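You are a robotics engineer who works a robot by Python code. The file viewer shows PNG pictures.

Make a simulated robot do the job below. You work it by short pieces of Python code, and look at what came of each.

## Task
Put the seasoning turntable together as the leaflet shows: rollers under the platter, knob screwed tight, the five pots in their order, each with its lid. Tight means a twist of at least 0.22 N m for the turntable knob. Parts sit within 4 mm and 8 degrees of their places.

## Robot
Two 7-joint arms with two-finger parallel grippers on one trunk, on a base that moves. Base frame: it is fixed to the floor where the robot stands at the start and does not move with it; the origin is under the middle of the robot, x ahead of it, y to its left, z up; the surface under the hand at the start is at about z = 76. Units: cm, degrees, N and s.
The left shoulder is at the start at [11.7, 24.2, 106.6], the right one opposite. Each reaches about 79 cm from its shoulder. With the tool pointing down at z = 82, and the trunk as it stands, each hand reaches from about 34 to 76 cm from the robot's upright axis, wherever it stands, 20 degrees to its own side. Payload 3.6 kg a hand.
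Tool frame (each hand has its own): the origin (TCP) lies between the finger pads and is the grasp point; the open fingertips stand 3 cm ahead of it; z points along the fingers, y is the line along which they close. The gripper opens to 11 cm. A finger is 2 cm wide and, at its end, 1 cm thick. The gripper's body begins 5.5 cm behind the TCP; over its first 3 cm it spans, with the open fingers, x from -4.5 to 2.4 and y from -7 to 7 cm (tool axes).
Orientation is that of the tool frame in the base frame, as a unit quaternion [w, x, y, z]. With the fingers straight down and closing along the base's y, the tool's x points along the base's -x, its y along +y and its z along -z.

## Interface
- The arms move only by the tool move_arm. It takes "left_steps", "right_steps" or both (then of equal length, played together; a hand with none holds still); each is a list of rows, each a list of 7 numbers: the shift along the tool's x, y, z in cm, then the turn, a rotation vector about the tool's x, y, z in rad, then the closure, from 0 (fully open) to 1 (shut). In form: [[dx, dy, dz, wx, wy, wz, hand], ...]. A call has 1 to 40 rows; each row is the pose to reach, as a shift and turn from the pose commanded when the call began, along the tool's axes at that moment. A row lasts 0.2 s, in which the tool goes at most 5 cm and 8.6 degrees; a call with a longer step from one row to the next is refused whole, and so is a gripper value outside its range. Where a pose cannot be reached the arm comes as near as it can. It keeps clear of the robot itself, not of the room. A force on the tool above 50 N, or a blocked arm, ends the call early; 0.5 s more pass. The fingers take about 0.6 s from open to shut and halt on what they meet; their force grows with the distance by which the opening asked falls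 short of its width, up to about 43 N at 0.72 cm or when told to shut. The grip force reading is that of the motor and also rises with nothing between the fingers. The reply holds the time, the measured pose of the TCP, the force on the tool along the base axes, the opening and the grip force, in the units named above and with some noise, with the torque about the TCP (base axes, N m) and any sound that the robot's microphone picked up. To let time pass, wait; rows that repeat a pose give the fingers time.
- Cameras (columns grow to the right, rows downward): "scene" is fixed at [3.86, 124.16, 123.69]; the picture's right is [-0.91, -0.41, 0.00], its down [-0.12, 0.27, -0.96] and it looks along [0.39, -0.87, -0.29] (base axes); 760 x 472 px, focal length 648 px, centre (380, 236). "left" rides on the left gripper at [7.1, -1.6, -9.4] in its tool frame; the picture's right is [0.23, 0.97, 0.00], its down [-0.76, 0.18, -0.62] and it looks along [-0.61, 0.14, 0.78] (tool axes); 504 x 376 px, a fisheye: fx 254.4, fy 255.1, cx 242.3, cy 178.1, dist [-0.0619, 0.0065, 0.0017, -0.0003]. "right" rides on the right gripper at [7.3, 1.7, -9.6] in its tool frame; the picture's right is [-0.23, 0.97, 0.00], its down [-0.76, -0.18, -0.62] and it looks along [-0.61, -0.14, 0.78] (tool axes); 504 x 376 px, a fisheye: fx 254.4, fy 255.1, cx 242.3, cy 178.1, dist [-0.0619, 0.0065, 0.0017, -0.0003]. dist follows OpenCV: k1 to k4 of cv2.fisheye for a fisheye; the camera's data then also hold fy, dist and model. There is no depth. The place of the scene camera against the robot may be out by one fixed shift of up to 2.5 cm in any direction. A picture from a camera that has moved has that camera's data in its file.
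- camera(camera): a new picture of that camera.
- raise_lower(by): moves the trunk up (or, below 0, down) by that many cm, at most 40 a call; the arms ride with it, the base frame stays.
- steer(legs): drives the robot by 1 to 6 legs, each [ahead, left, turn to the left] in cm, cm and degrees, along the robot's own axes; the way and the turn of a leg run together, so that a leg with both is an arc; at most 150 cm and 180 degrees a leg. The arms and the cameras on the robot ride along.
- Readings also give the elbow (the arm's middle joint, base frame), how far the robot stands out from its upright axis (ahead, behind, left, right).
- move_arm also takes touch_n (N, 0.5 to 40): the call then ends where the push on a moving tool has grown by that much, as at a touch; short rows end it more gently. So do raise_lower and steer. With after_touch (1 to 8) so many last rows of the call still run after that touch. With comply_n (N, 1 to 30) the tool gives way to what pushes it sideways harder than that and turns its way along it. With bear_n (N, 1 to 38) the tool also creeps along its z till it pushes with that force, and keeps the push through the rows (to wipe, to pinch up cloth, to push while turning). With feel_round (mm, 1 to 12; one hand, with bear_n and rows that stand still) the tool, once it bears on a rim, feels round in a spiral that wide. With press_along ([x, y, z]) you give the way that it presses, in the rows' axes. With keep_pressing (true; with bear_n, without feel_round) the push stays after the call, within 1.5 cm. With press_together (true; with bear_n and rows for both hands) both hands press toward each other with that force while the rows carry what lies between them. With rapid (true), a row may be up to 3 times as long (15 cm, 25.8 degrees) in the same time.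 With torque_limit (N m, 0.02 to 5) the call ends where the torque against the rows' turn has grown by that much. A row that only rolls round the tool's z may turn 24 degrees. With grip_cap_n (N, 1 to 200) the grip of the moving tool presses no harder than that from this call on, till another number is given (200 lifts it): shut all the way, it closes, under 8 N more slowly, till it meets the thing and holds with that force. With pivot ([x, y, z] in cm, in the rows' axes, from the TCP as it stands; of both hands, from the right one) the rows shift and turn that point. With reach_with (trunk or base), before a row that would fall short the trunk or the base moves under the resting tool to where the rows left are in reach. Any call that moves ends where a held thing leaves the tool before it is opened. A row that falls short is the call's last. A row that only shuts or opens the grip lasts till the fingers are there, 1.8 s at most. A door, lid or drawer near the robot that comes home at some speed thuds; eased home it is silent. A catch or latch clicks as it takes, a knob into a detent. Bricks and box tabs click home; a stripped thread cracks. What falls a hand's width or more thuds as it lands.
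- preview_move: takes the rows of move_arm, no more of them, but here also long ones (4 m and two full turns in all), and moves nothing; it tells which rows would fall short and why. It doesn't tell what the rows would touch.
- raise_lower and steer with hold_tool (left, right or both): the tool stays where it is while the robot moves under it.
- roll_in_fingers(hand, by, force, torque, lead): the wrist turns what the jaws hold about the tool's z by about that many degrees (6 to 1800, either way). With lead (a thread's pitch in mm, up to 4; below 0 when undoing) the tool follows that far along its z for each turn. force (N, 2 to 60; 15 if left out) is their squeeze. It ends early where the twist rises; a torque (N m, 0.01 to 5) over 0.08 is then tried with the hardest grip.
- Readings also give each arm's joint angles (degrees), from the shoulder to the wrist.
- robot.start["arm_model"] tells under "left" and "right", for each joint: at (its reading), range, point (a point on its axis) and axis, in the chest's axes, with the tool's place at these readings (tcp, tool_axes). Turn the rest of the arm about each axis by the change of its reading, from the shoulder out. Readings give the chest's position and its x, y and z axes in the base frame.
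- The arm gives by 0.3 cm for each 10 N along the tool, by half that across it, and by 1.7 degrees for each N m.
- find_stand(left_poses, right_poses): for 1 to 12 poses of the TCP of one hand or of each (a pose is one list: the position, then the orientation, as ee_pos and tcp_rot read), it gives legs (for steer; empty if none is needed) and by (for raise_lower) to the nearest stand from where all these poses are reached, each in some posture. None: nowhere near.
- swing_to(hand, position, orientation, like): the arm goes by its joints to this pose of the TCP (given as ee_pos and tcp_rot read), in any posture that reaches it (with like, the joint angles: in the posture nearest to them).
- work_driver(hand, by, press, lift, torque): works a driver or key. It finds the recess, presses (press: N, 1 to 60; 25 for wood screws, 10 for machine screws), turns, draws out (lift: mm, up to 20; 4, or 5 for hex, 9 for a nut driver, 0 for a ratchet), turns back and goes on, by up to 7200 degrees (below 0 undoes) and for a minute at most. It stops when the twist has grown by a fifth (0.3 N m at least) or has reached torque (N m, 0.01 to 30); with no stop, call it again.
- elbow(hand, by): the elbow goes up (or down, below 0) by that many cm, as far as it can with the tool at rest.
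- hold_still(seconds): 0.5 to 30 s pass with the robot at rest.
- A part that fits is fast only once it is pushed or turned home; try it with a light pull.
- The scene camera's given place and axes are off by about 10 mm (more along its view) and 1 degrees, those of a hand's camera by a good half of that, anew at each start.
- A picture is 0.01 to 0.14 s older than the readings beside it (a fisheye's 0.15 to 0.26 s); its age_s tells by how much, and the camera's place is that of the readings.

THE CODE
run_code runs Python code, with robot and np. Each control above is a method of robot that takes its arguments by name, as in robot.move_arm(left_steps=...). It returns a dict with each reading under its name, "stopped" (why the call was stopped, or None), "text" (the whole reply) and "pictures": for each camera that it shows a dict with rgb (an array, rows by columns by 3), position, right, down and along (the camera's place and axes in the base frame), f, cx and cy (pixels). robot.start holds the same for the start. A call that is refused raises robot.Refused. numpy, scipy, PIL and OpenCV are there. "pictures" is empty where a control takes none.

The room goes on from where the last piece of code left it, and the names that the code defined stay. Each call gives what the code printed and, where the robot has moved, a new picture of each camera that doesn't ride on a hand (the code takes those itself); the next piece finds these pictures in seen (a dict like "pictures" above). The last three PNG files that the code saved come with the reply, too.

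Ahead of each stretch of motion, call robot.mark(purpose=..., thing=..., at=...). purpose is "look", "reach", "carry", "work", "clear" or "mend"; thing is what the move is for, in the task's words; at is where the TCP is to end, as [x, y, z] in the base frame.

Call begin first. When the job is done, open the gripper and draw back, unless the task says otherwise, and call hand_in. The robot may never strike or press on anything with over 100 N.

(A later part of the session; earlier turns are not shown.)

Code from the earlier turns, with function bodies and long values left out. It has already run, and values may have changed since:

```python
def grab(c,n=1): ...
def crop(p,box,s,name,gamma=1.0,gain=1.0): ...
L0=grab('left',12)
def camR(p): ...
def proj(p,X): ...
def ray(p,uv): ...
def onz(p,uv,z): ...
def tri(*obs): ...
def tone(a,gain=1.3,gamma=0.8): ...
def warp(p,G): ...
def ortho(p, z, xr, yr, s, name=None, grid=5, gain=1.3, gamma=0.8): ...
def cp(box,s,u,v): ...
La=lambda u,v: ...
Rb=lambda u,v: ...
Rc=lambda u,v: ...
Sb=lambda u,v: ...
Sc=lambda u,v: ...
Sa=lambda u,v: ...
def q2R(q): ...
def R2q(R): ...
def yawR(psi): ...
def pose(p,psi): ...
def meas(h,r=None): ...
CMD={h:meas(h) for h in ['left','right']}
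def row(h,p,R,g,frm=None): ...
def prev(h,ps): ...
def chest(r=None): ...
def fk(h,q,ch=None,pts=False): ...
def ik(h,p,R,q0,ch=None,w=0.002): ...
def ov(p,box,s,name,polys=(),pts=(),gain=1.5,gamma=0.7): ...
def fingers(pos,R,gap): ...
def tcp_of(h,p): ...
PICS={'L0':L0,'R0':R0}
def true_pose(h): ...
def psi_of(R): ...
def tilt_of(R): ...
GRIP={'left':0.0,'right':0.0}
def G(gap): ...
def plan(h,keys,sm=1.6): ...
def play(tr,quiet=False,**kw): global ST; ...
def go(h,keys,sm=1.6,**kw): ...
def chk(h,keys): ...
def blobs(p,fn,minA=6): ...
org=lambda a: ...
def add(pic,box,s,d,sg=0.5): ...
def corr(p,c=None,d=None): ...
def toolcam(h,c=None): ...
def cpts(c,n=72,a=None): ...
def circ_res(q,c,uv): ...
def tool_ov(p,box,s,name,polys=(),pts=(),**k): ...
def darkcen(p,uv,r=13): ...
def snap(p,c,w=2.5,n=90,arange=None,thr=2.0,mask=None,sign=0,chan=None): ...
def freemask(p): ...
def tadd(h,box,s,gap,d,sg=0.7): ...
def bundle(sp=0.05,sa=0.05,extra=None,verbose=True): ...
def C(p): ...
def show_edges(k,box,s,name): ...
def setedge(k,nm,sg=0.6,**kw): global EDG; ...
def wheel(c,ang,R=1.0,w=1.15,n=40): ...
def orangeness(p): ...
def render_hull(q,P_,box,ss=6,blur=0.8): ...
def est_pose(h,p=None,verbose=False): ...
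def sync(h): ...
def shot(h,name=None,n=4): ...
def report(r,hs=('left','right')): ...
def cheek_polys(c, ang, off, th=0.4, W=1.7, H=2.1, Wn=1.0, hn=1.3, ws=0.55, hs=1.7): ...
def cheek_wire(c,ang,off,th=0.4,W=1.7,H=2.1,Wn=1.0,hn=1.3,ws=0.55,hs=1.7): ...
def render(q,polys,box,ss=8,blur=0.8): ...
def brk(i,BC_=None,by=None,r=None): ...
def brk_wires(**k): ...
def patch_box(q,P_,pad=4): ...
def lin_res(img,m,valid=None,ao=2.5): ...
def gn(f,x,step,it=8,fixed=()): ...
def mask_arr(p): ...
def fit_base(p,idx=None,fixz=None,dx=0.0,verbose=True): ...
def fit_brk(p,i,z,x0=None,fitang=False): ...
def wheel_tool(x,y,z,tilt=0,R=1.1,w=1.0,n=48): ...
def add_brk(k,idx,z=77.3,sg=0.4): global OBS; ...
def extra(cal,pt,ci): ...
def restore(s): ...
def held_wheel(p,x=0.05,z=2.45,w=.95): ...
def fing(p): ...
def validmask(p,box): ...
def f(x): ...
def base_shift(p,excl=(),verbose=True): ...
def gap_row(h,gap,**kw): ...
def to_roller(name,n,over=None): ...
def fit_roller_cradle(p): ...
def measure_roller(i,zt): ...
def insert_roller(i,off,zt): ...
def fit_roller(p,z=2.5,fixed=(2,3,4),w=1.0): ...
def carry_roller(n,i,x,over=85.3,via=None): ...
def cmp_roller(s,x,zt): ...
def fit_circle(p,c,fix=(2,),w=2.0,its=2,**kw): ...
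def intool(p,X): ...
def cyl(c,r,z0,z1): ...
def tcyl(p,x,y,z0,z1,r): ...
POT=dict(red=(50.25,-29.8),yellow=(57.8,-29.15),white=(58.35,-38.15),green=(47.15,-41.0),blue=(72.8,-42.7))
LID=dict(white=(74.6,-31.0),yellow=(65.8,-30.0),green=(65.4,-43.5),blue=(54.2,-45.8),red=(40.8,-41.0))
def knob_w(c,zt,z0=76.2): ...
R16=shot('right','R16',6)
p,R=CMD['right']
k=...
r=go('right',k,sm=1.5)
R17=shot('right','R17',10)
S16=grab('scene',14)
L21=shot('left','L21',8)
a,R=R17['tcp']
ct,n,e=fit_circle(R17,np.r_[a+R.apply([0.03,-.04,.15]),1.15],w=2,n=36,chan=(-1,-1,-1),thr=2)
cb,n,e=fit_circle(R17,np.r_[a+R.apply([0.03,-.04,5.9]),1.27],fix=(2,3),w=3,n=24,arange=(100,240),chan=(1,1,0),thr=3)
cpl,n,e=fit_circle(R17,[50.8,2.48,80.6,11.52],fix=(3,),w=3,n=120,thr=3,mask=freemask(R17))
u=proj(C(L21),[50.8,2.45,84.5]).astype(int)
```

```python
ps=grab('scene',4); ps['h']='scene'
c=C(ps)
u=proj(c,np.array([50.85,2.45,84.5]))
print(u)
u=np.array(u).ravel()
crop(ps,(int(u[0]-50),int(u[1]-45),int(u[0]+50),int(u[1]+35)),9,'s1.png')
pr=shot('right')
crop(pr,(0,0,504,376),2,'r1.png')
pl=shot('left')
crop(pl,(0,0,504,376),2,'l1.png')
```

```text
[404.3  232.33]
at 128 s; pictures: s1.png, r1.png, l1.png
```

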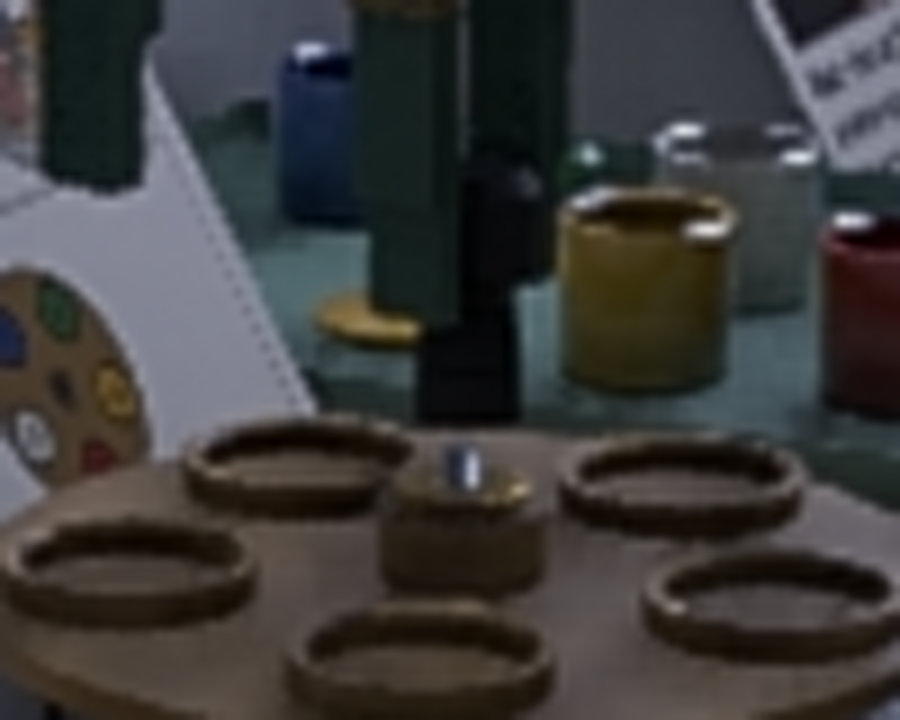

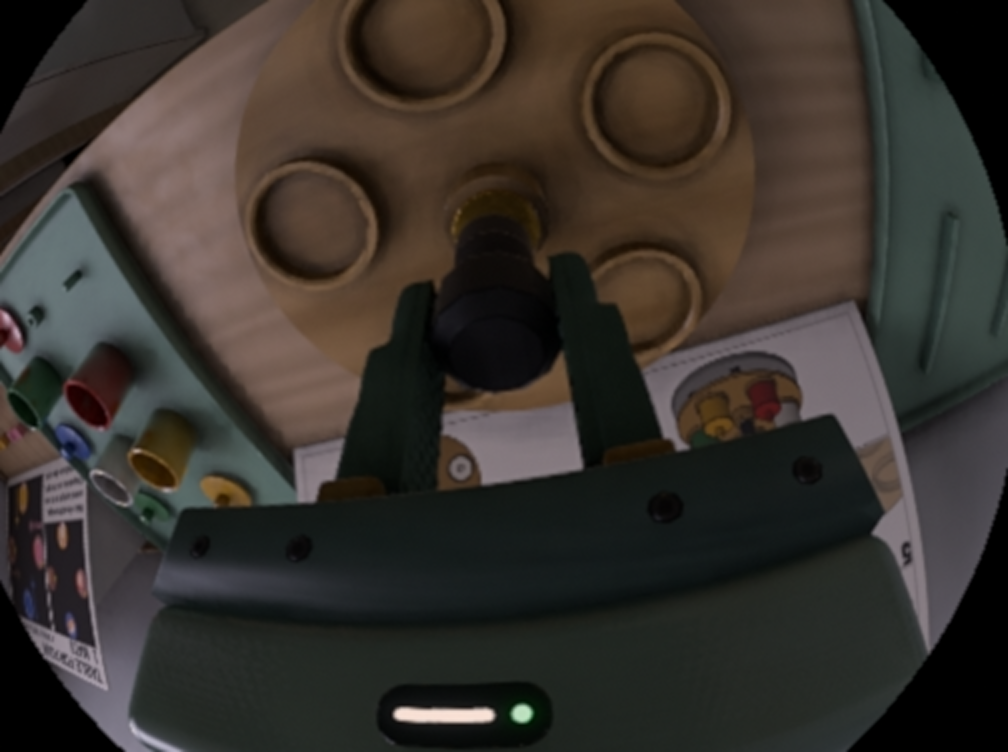

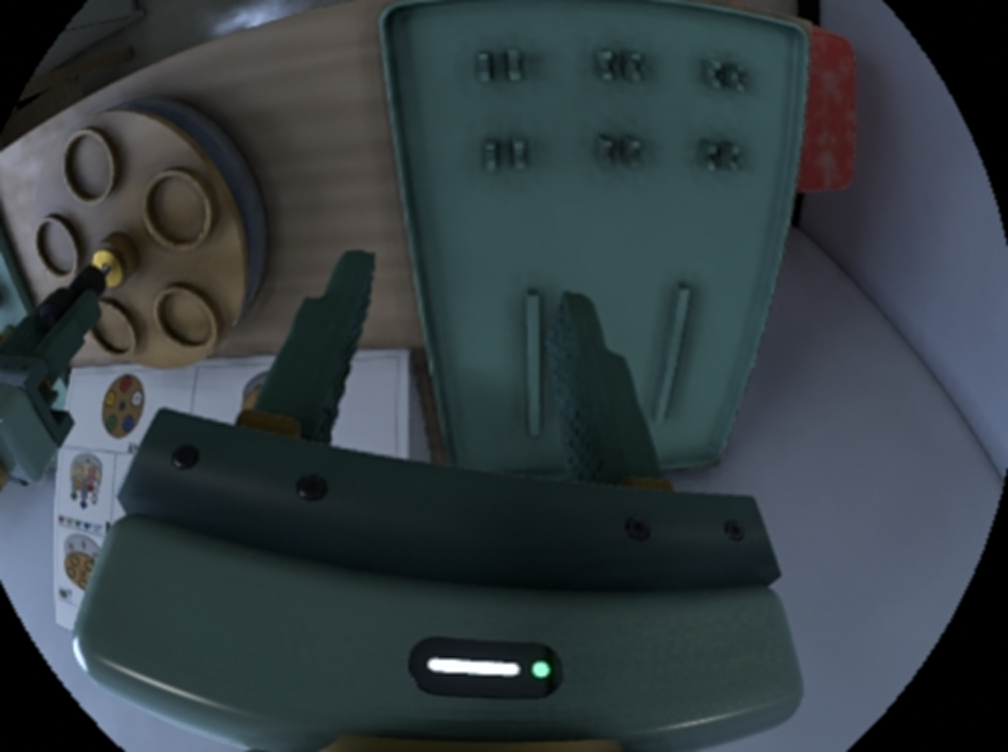

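```python
p0,R0=CMD['right']
d=R0.apply([-0.09,0.10,0])
tgt=p0+d
robot.mark(purpose='carry',thing='knob',at=[float(tgt[0]),float(tgt[1]),89.6])
r=go('right',[dict(p=tgt+[0,0,-0.25],t=0.3),dict(p=[tgt[0],tgt[1],89.1],v=0.8)],sm=1.0,touch_n=4)
KXY=tgt[:2].copy()
ps=grab('scene',4); ps['h']='scene'
crop(ps,(354,187,454,267),9,'s1.png',gain=1.4,gamma=0.8)
pr=shot('right')
crop(pr,(170,50,330,220),5,'r1.png',gain=1.5,gamma=0.7)
```

```text
t 130.4 stopped: stopped in row 9 (right hand): the force on the tool changed by as much as was asked; the commanded pose now lies on the row's line, as far along as the tool got
 cam [50.97  2.43 89.25] [-0.01 -0.09] -10.11  ee [50.97  2.53 89.16] [-0.12 -0.1 ] -10.10  fk [51.    2.56 89.34] [ 0.01 -0.12] -10.22
right pos [50.98  2.5  89.24] psi -10.1 tilt [-0.05 -0.1 ] err [ 0.05 -0.04  0.14] F [1.6, 0.6, -0.9] M [0.03, -0.05, -0.03] gap 3.2 gF 42.8 q [122.9, 8.3, -90.4, 91.8, -113.6, 111.1, -122.3]
{'stopped in row 9 (right hand)': "the force on the tool changed by as much as was asked; the commanded pose now lies on the row's line, as far along as the tool got"}
at 130 s; pictures: scene, s1.png, r1.png
```

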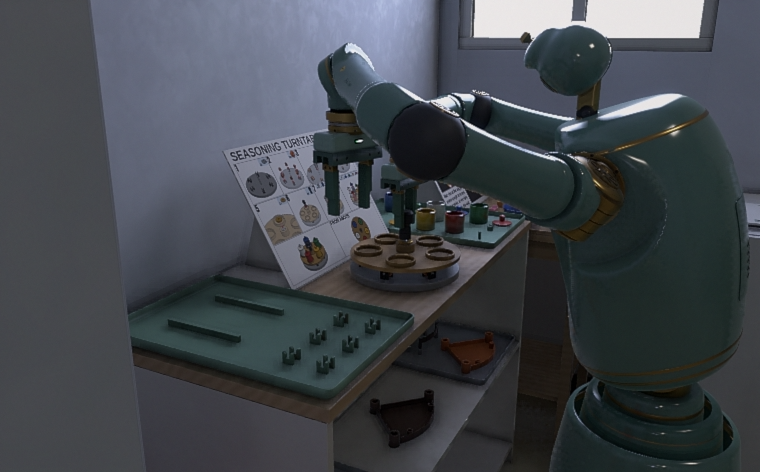

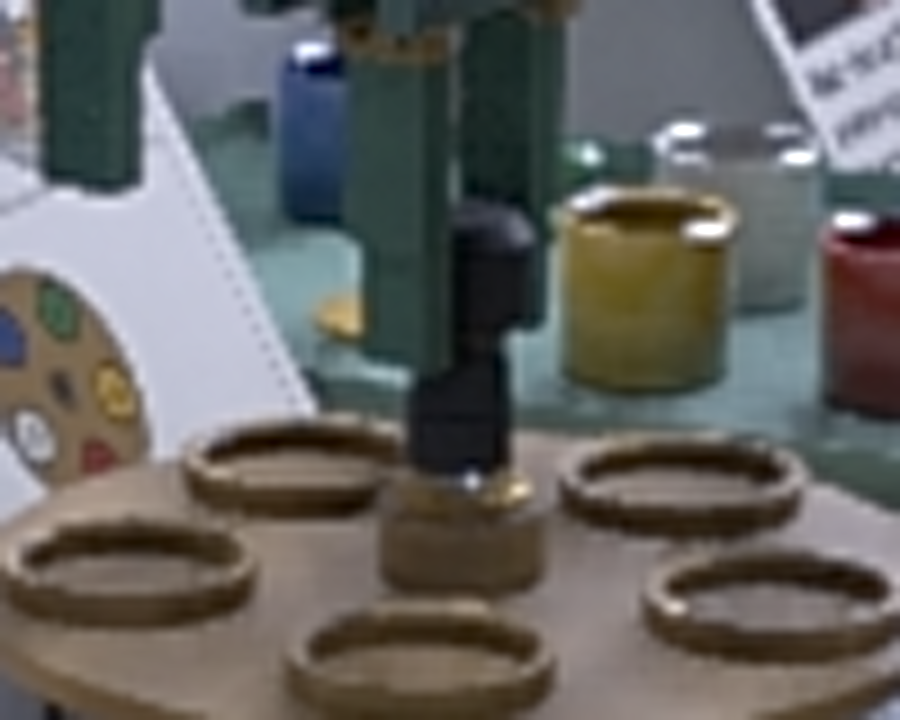

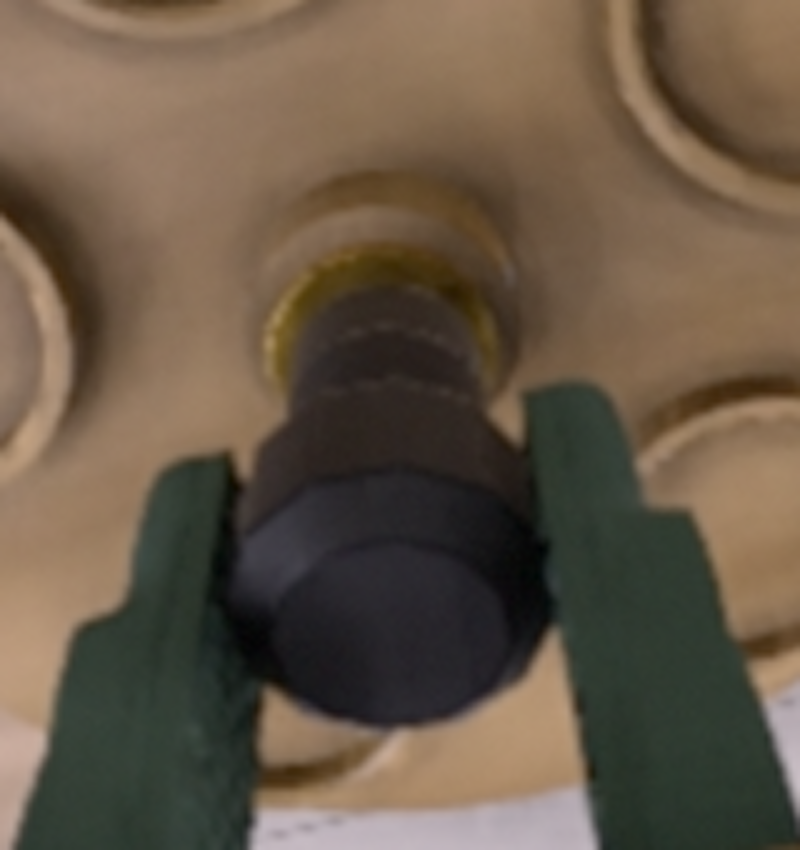

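```python
robot.mark(purpose='work',thing='knob',at=[float(KXY[0]),float(KXY[1]),88.9])
angs=np.radians(np.concatenate([[4,12],np.arange(24,277,12),[282]]))
rows=[[0,0,0,0,0,float(a),1.0] for a in angs]
print(len(rows))
z0=est_pose('right')[0][2]
try:
    r=robot.move_arm(right_steps=rows,bear_n=6,torque_limit=0.25,pivot=[0.06,-0.03,0])
    ST=r; sync('right'); report(r,['right']); print(r['text'][:900])
except robot.Refused as e:
    print('refused',e)
ps=grab('scene',4); ps['h']='scene'
crop(ps,(334,187,474,297),7,'s1.png',gain=1.4,gamma=0.8)
pr=shot('right')
crop(pr,(0,0,504,376),2,'r1.png',gain=1.3,gamma=0.8)
```

```text
25
t 135.9 stopped: None
 cam [50.96  2.67 89.18] [0.04 0.04] 68.11  ee [50.94  2.64 89.12] [0. 0.] 68.14  fk [50.86  2.75 89.26] [ 0.13 -0.03] 68.19
right pos [50.93  2.68 89.17] psi 68.1 tilt [0.05 0.01] err [0. 0. 0.] F [1.7, 6.1, 4.2] M [-0.01, -0.04, 0.04] gap 3.2 gF 43.3 q [101.9, 3.7, -65.7, 92.0, -160.7, 150.6, 134.2]
time_s: 135.9
left_ee_pos: [49.75, 30.12, 99.0]
left_tcp_rot: [-0.003, 0.173, 0.985, -0.001]
left_contact_force: [-0.4, 0.8, 0.4]
left_moment: [-0.01, -0.01, -0.01]
left_finger_gap: 5.78
left_grip_force: 0.1
left_joint angles: [149.0, 58.8, -105.6, 108.1, 159.0, -126.1, 73.5]
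left_elbow: [29.36, 49.29, 111.22]
right_ee_pos: [50.94, 2.64, 89.12]
right_tcp_rot: [0.0, -0.56, 0.828, 0.0]
right_contact_force: [1.7, 6.1, 4.2]
right_moment: [-0.01, -0.04, 0.04]
right_finger_gap: 3.2
right_grip_force: 43.3
right_joint angles: [101.9, 3.7, -65.7, 92.0, -160.7, 150.6, 134.2]
right_elbow: [45.55, -23.54, 97.1]
right joints allow a turn about the tool's z of: [40.0, -330.0]
trunk travel left (down, up): [-12.4, 63.9]
robot x, y, heading: [0.06, 0.04, 0.1]
stands out: [57.0, 27.0, 56.6, 30.7]
chest position: [12.57, 0.14, 101.05]
chest axes: [[0.9378, -0.0002, -0.3471], [0.0, 1.0, -0.0006], [0.3471,
at 136 s; pictures: scene, s1.png, r1.png
```

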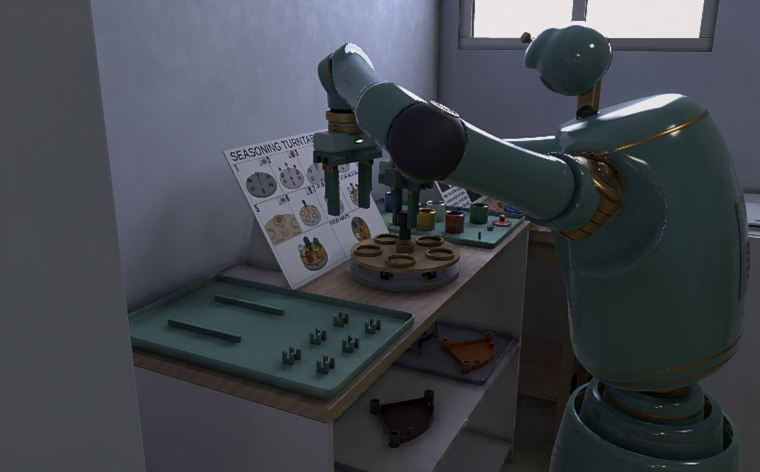

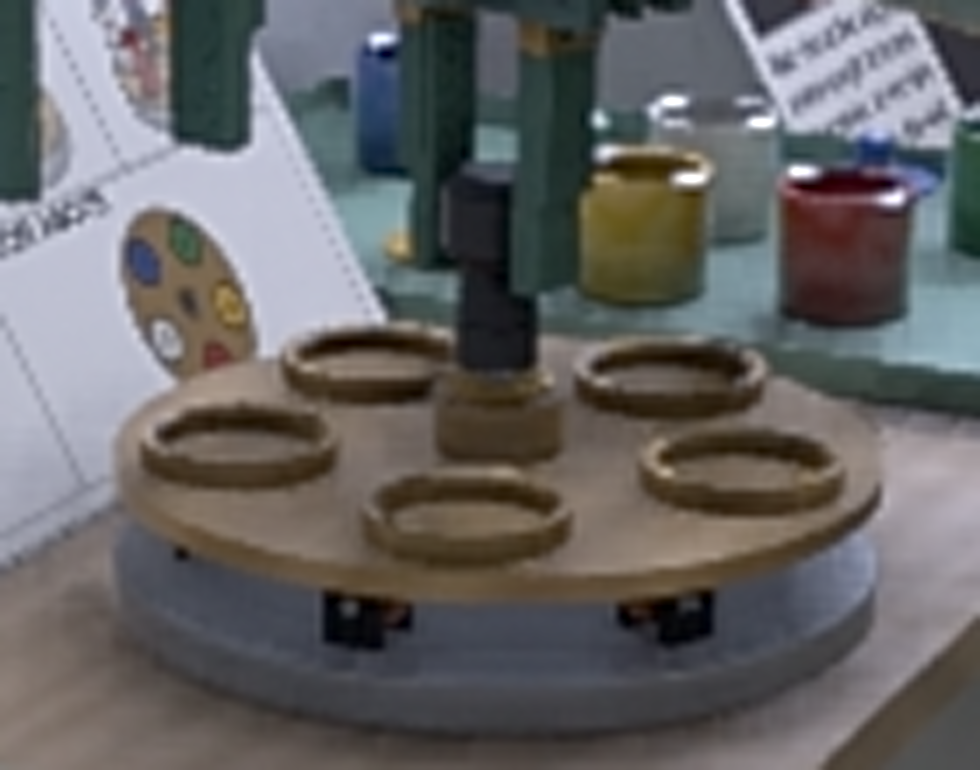

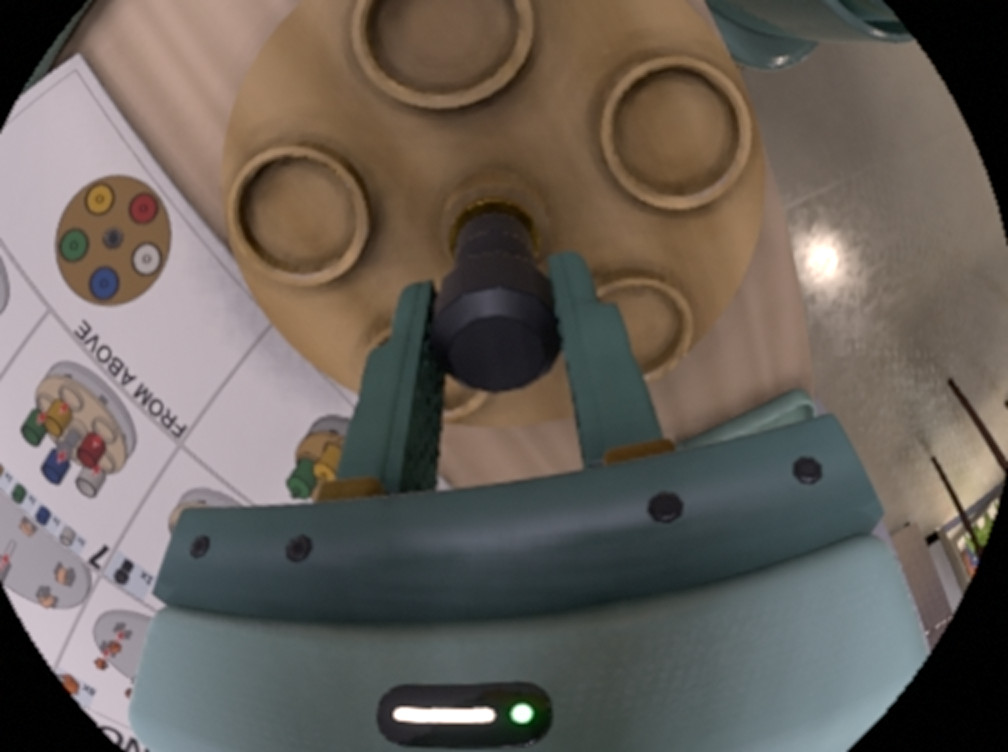

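```python
ps=grab('scene',10); ps['h']='scene'
crop(ps,(384,215,424,260),20,'s1.png',gain=2.0,gamma=0.7)
pr=shot('right',n=6)
c,n,err=fit_circle(pr,[50.8,2.48,80.6,11.52],fix=(3,),w=3,n=120,thr=3,mask=freemask(pr)); print(c,n,err, intool(pr,np.array(c[:3])))
crop(pr,(200,70,300,200),7,'r1.png',gain=1.5,gamma=0.7)
pl=shot('left',n=8)
crop(pl,(20,100,90,170),12,'l1.png',gain=1.8,gamma=0.7)
for z in (82.5,82.9,83.3,83.8): print(z,proj(C(ps),np.array([50.9,2.5,z])))
```

```text
Traceback (most recent call last):
  File "code79", line 4, in <module>
    c,n,err=fit_circle(pr,[50.8,2.48,80.6,11.52],fix=(3,),w=3,n=120,thr=3,mask=freemask(pr)); print(c,n,err, intool(pr,np.array(c[:3])))
                                                                               ~~~~~~~~^^^^
  File "code18", line 28, in freemask
    q=toolcam(p['h']); g=p.get('gap',11)/2
  File "code16", line 30, in toolcam
    p=dict(L0 if h=='left' else R0); p['position']=t; p['right'],p['down'],p['along']=M.T; p['h']=h
TypeError: Single rotation is not subscriptable.
at 136 s; pictures: s1.png
```

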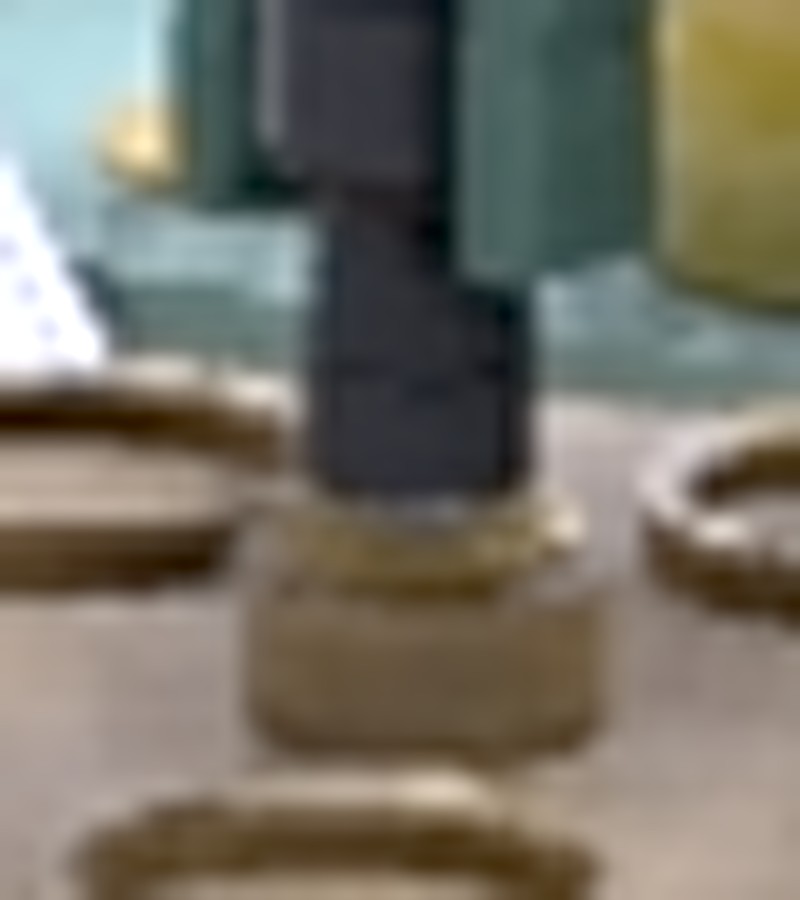

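```python
print(L0.keys())
R0=robot.start['pictures']['right']
print(R0.keys())
cc,nn,err=fit_circle(pr,[50.8,2.48,80.6,11.52],fix=(3,),w=3,n=120,thr=3,mask=freemask(pr)); print(cc,nn,err, intool(pr,np.array(cc[:3])))
crop(pr,(200,70,300,200),7,'r1.png',gain=1.5,gamma=0.7)
pl=shot('left',n=8)
crop(pl,(20,100,90,170),12,'l1.png',gain=1.8,gamma=0.7)
for z in (82.5,82.9,83.3,83.8): print(z,proj(C(ps),np.array([50.9,2.5,z])))
```

```text
dict_keys(['position', 'right', 'down', 'along', 'f', 'cx', 'cy', 'fy', 'dist', 'model', 'age_s', 'rgb', 'r', 'h', 'dp', '_s0', '_s1', '_s2'])
dict_keys(['position', 'right', 'down', 'along', 'f', 'cx', 'cy', 'fy', 'dist', 'model', 'age_s', 'rgb'])
[50.89  2.57 80.53 11.52] 54 0.14 [0.12 0.   8.64]
82.5 [403.84 241.56]
82.9 [403.87 239.72]
83.3 [403.9  237.89]
83.8 [403.93 235.59]
at 136 s; pictures: r1.png, l1.png
```

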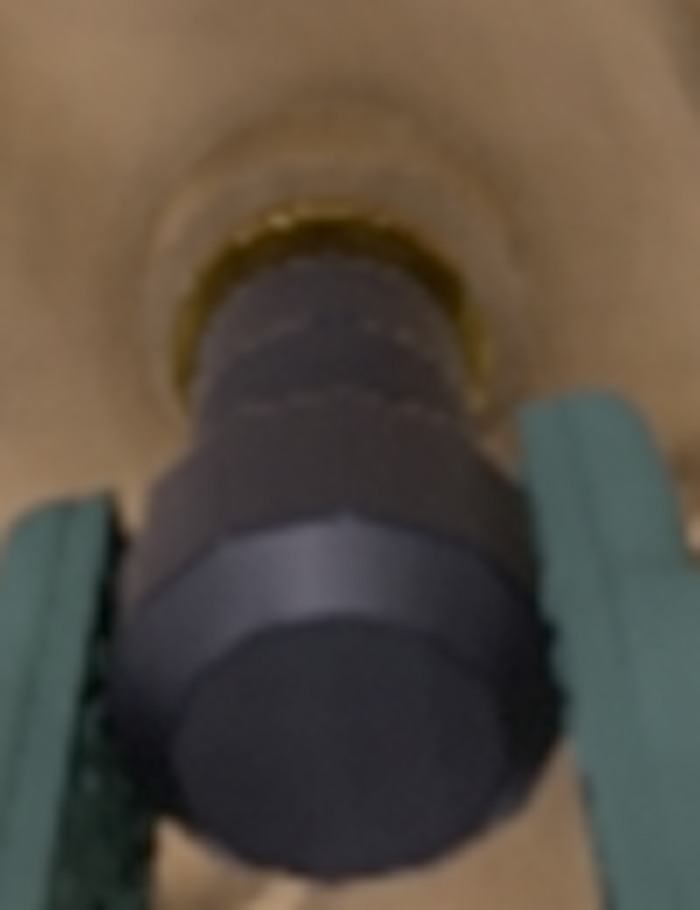

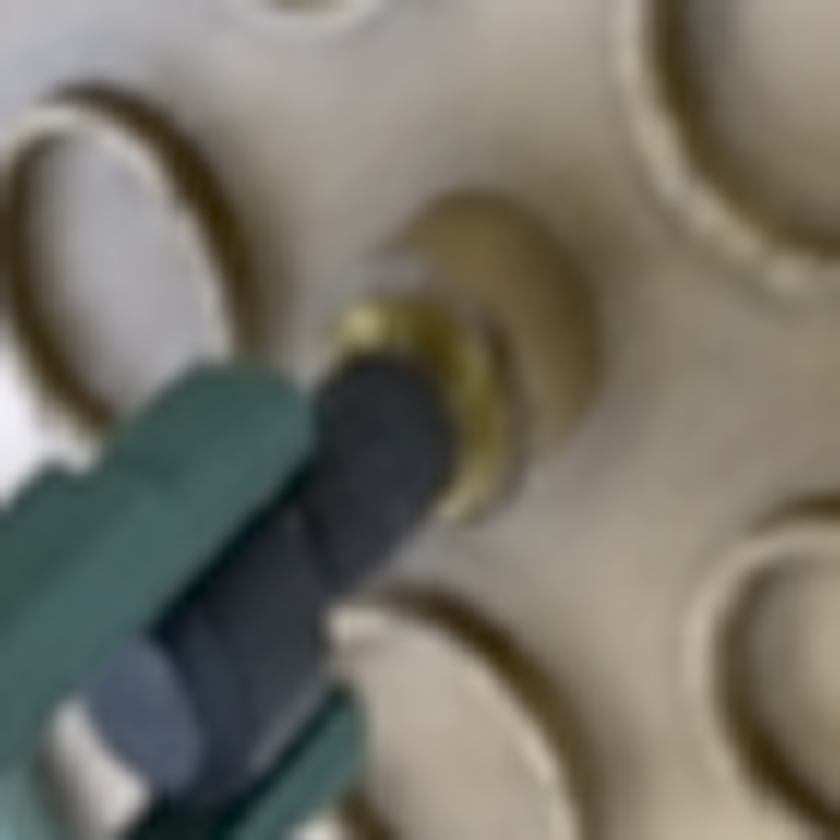

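```python
robot.mark(purpose='work',thing='knob',at=[50.9,2.6,88.8])
r=robot.roll_in_fingers(hand='right',by=900,force=15,torque=0.3,lead=1.25)
ST=r; sync('right'); report(r,['right'])
ps=grab('scene',8); ps['h']='scene'
crop(ps,(384,215,424,260),20,'s1.png',gain=2.0,gamma=0.7)
pr=shot('right',n=4)
crop(pr,(0,0,504,376),2,'r1.png',gain=1.3,gamma=0.8)
```

```text
t 195.2 stopped: None
 cam [50.74  2.46 88.99] [0.18 0.09] 67.16  ee [50.89  2.63 88.93] [ 0.16 -0.03] 67.25  fk [50.88  2.66 89.02] [ 0.21 -0.02] 67.23
right pos [50.83  2.57 88.98] psi 67.2 tilt [0.18 0.02] err [0. 0. 0.] F [-0.3, -0.3, 0.2] M [0.0, -0.04, -0.01] gap 5.04 gF 0.0 q [118.1, 8.2, -85.7, 92.4, -121.2, 116.8, 158.5]
{'left_mean force': [0.22, -0.11, 0.01], 'right_mean force': [0.07, 0.27, -0.37], 'fingers rolled': 900.0, 'strokes': 6}
at 195 s; pictures: scene, s1.png, r1.png
```

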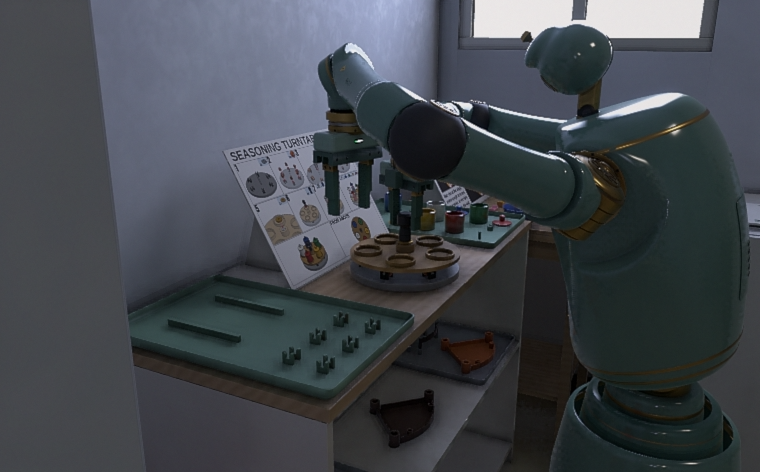

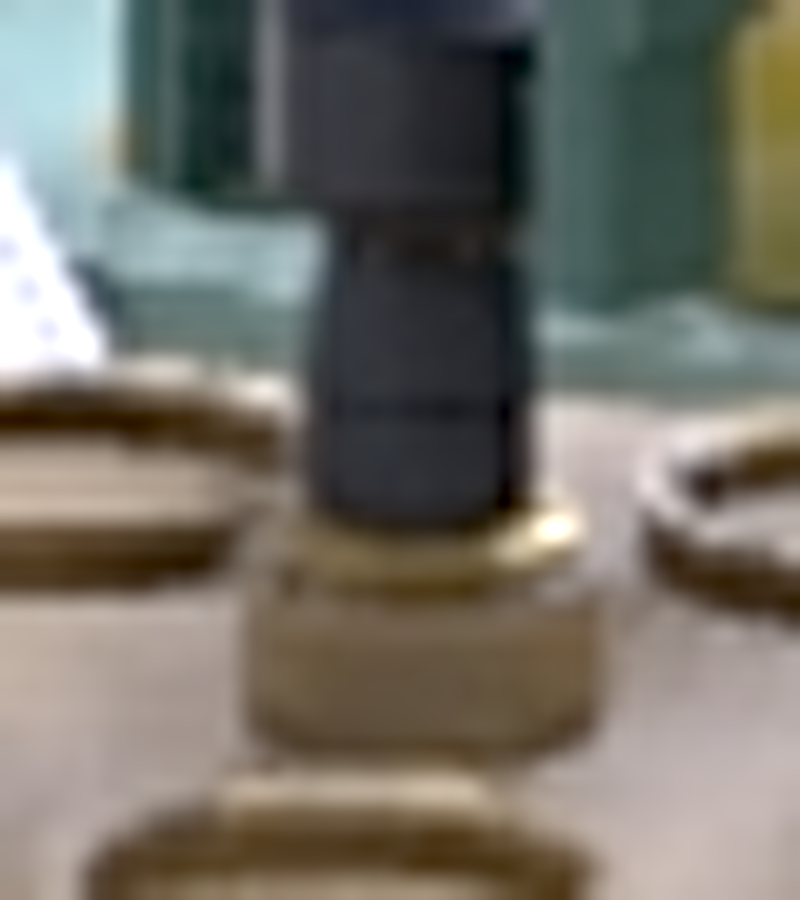

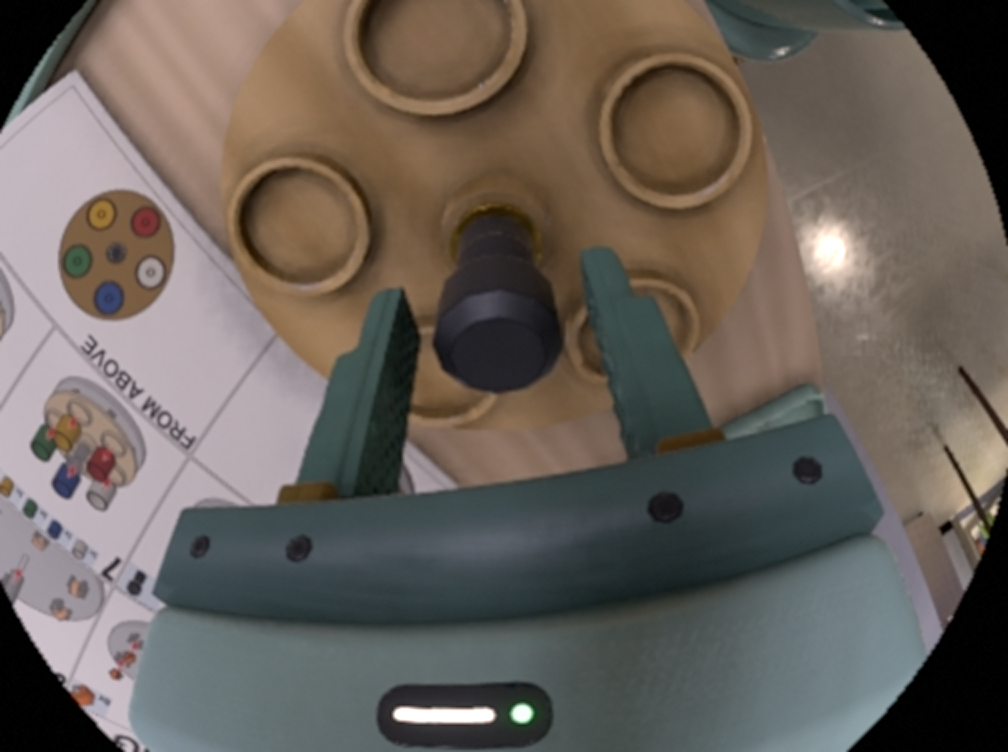

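```python
PS_before=ps
robot.mark(purpose='work',thing='knob',at=[50.9,2.6,88.7])
r=robot.roll_in_fingers(hand='right',by=900,force=15,torque=0.3,lead=1.5)
ST=r; sync('right'); report(r,['right']); print(r['text'][-700:])
ps=grab('scene',8); ps['h']='scene'
crop(ps,(384,215,424,260),20,'s1.png',gain=2.0,gamma=0.7)
crop(ps,(334,187,474,297),7,'s2.png',gain=1.4,gamma=0.8)
pr=shot('right',n=4)
crop(pr,(0,0,504,376),2,'r1.png',gain=1.3,gamma=0.8)
```

```text
t 229.8 stopped: the twist at the wrist rose to the torque asked for
 cam [50.83  2.43 88.93] [ 0.21 -0.01] -161.59  ee [50.82  2.41 88.84] [0.23 0.04] -161.58  fk [50.9   2.59 89.06] [0.37 0.04] -161.59
right pos [50.84  2.46 88.93] psi -161.6 tilt [0.25 0.02] err [0. 0. 0.] F [-0.1, -0.3, 0.0] M [0.01, -0.01, -0.02] gap 5.02 gF 0.1 q [126.3, 8.3, -95.2, 92.6, -107.4, 104.6, 31.8]
{'left_mean force': [-0.28, -0.03, -0.23], 'right_mean force': [0.31, 0.31, -0.16], 'fingers rolled': 253.0, 'strokes': 4}
: [29.36, 49.29, 111.22]
right_ee_pos: [50.82, 2.41, 88.84]
right_tcp_rot: [0.0, 0.987, 0.16, 0.002]
right_contact_force: [-0.1, -0.3, 0.0]
right_mean force: [0.31, 0.31, -0.16]
right_moment: [0.01, -0.01, -0.02]
right_finger_gap: 5.02
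right_grip_force: 0.1
right_joint angles: [126.3, 8.3, -95.2, 92.6, -107.4, 104.6, 31.8]
right_elbow: [44.42, -25.78, 109.2]
trunk travel left (down, up): [-12.5, 63.8]
robot x, y, heading: [0.06, 0.04, 0.1]
stands out: [60.8, 27.0, 56.6, 31.3]
chest position: [12.58, 0.13, 101.18]
chest axes: [[0.9386, -0.0001, -0.3451], [0.0, 1.0, -0.0002], [0.3451, 0.0001, 0.9386]]
fingers rolled: 253.0
strokes: 4
stopped: the twist at the wrist rose to the torque asked for
at 230 s; pictures: scene, s1.png, s2.png, r1.png
```

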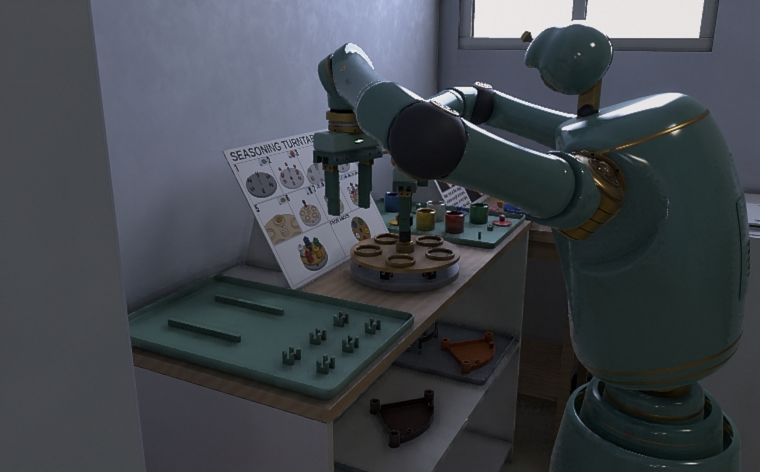

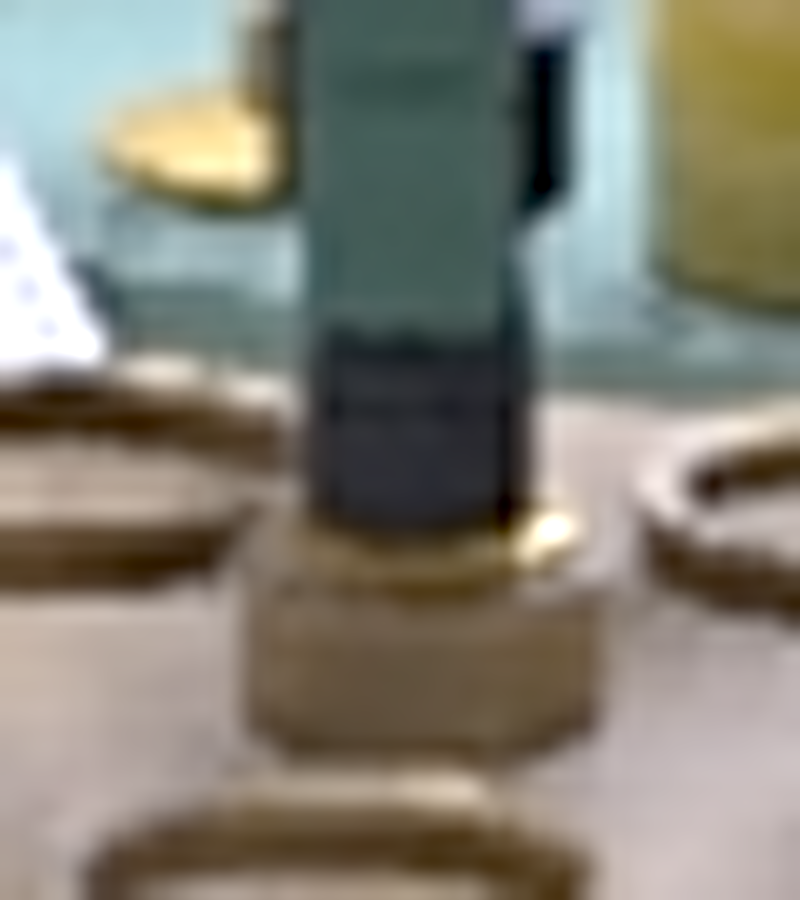

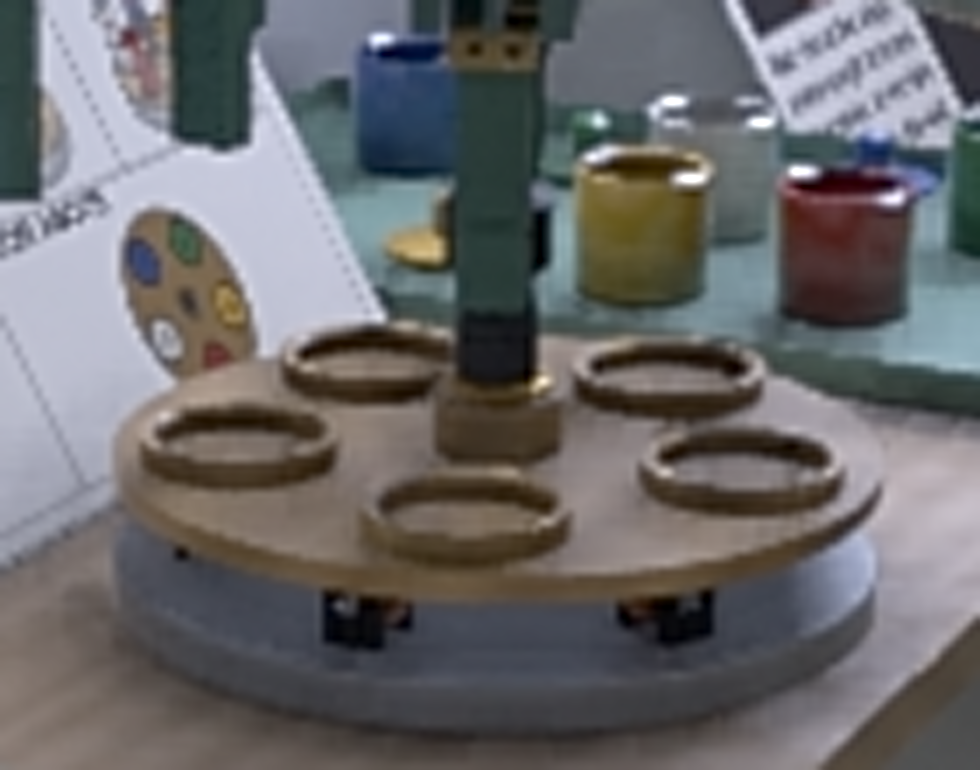

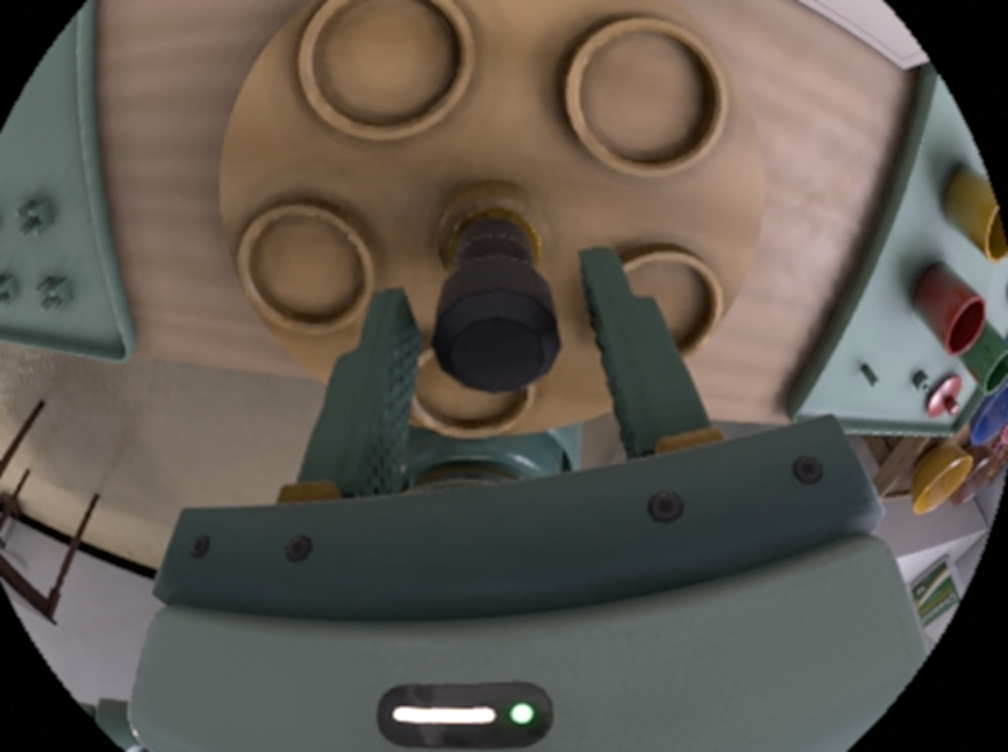

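```python
print(POT,LID)
polys=[]
for k,v in POT.items():
    polys+= [cpts([v[0],v[1],81.0,2.5]),cpts([v[0],v[1],76.2,2.5])]
for k,v in LID.items():
    polys+= [(cpts([v[0],v[1],77.0,2.6]),(255,0,255))]
ov(C(ps),(370,180,530,250),7,'s1.png',polys,gain=1.3)
ov(C(pr),(400,20,504,240),5,'r1.png',polys,gain=1.3);
```

```text
{'red': (50.25, -29.8), 'yellow': (57.8, -29.15), 'white': (58.35, -38.15), 'green': (47.15, -41.0), 'blue': (72.8, -42.7)} {'white': (74.6, -31.0), 'yellow': (65.8, -30.0), 'green': (65.4, -43.5), 'blue': (54.2, -45.8), 'red': (40.8, -41.0)}
at 230 s; pictures: s1.png, r1.png
```

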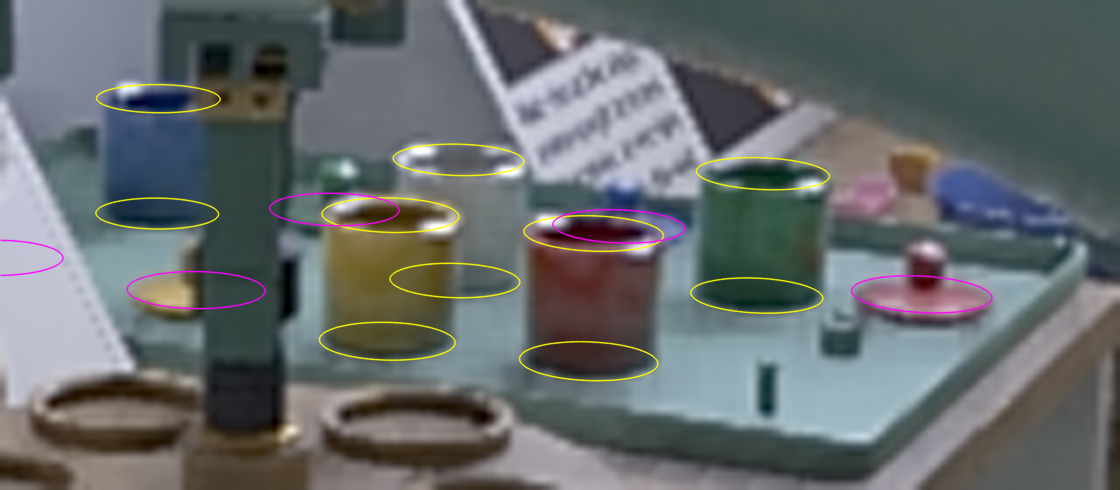

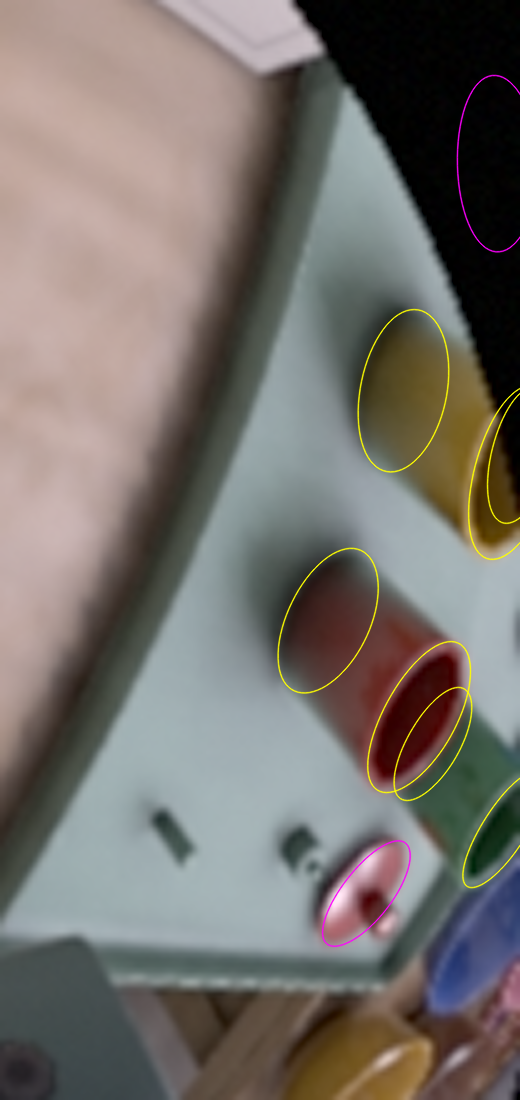

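```python
PICS['knobdone']=pr
cc,nn,err=fit_circle(pr,[50.8,2.48,80.6,11.52],fix=(3,),w=3,n=120,thr=3,mask=freemask(pr)); print(cc,nn,err, intool(pr,np.array(cc[:3])))
polys=[]
for k in range(5):
    a=np.radians(177+72*k); x,y=cc[0]+7.5*np.cos(a),cc[1]+7.5*np.sin(a)
    polys+=[cpts([x,y,81.35,2.6]),(cpts([x,y,81.35,3.0]),(0,255,255))]
ov(C(pr),(100,0,400,230),4,'r1.png',polys,gain=1.2);
crop(pr,(100,0,400,230),4,'r2.png',gain=1.3,gamma=0.9)
```

```text
[50.65  2.5  80.5  11.52] 50 0.14 [-0.2  -0.11  8.42]
at 230 s; pictures: r1.png, r2.png
```

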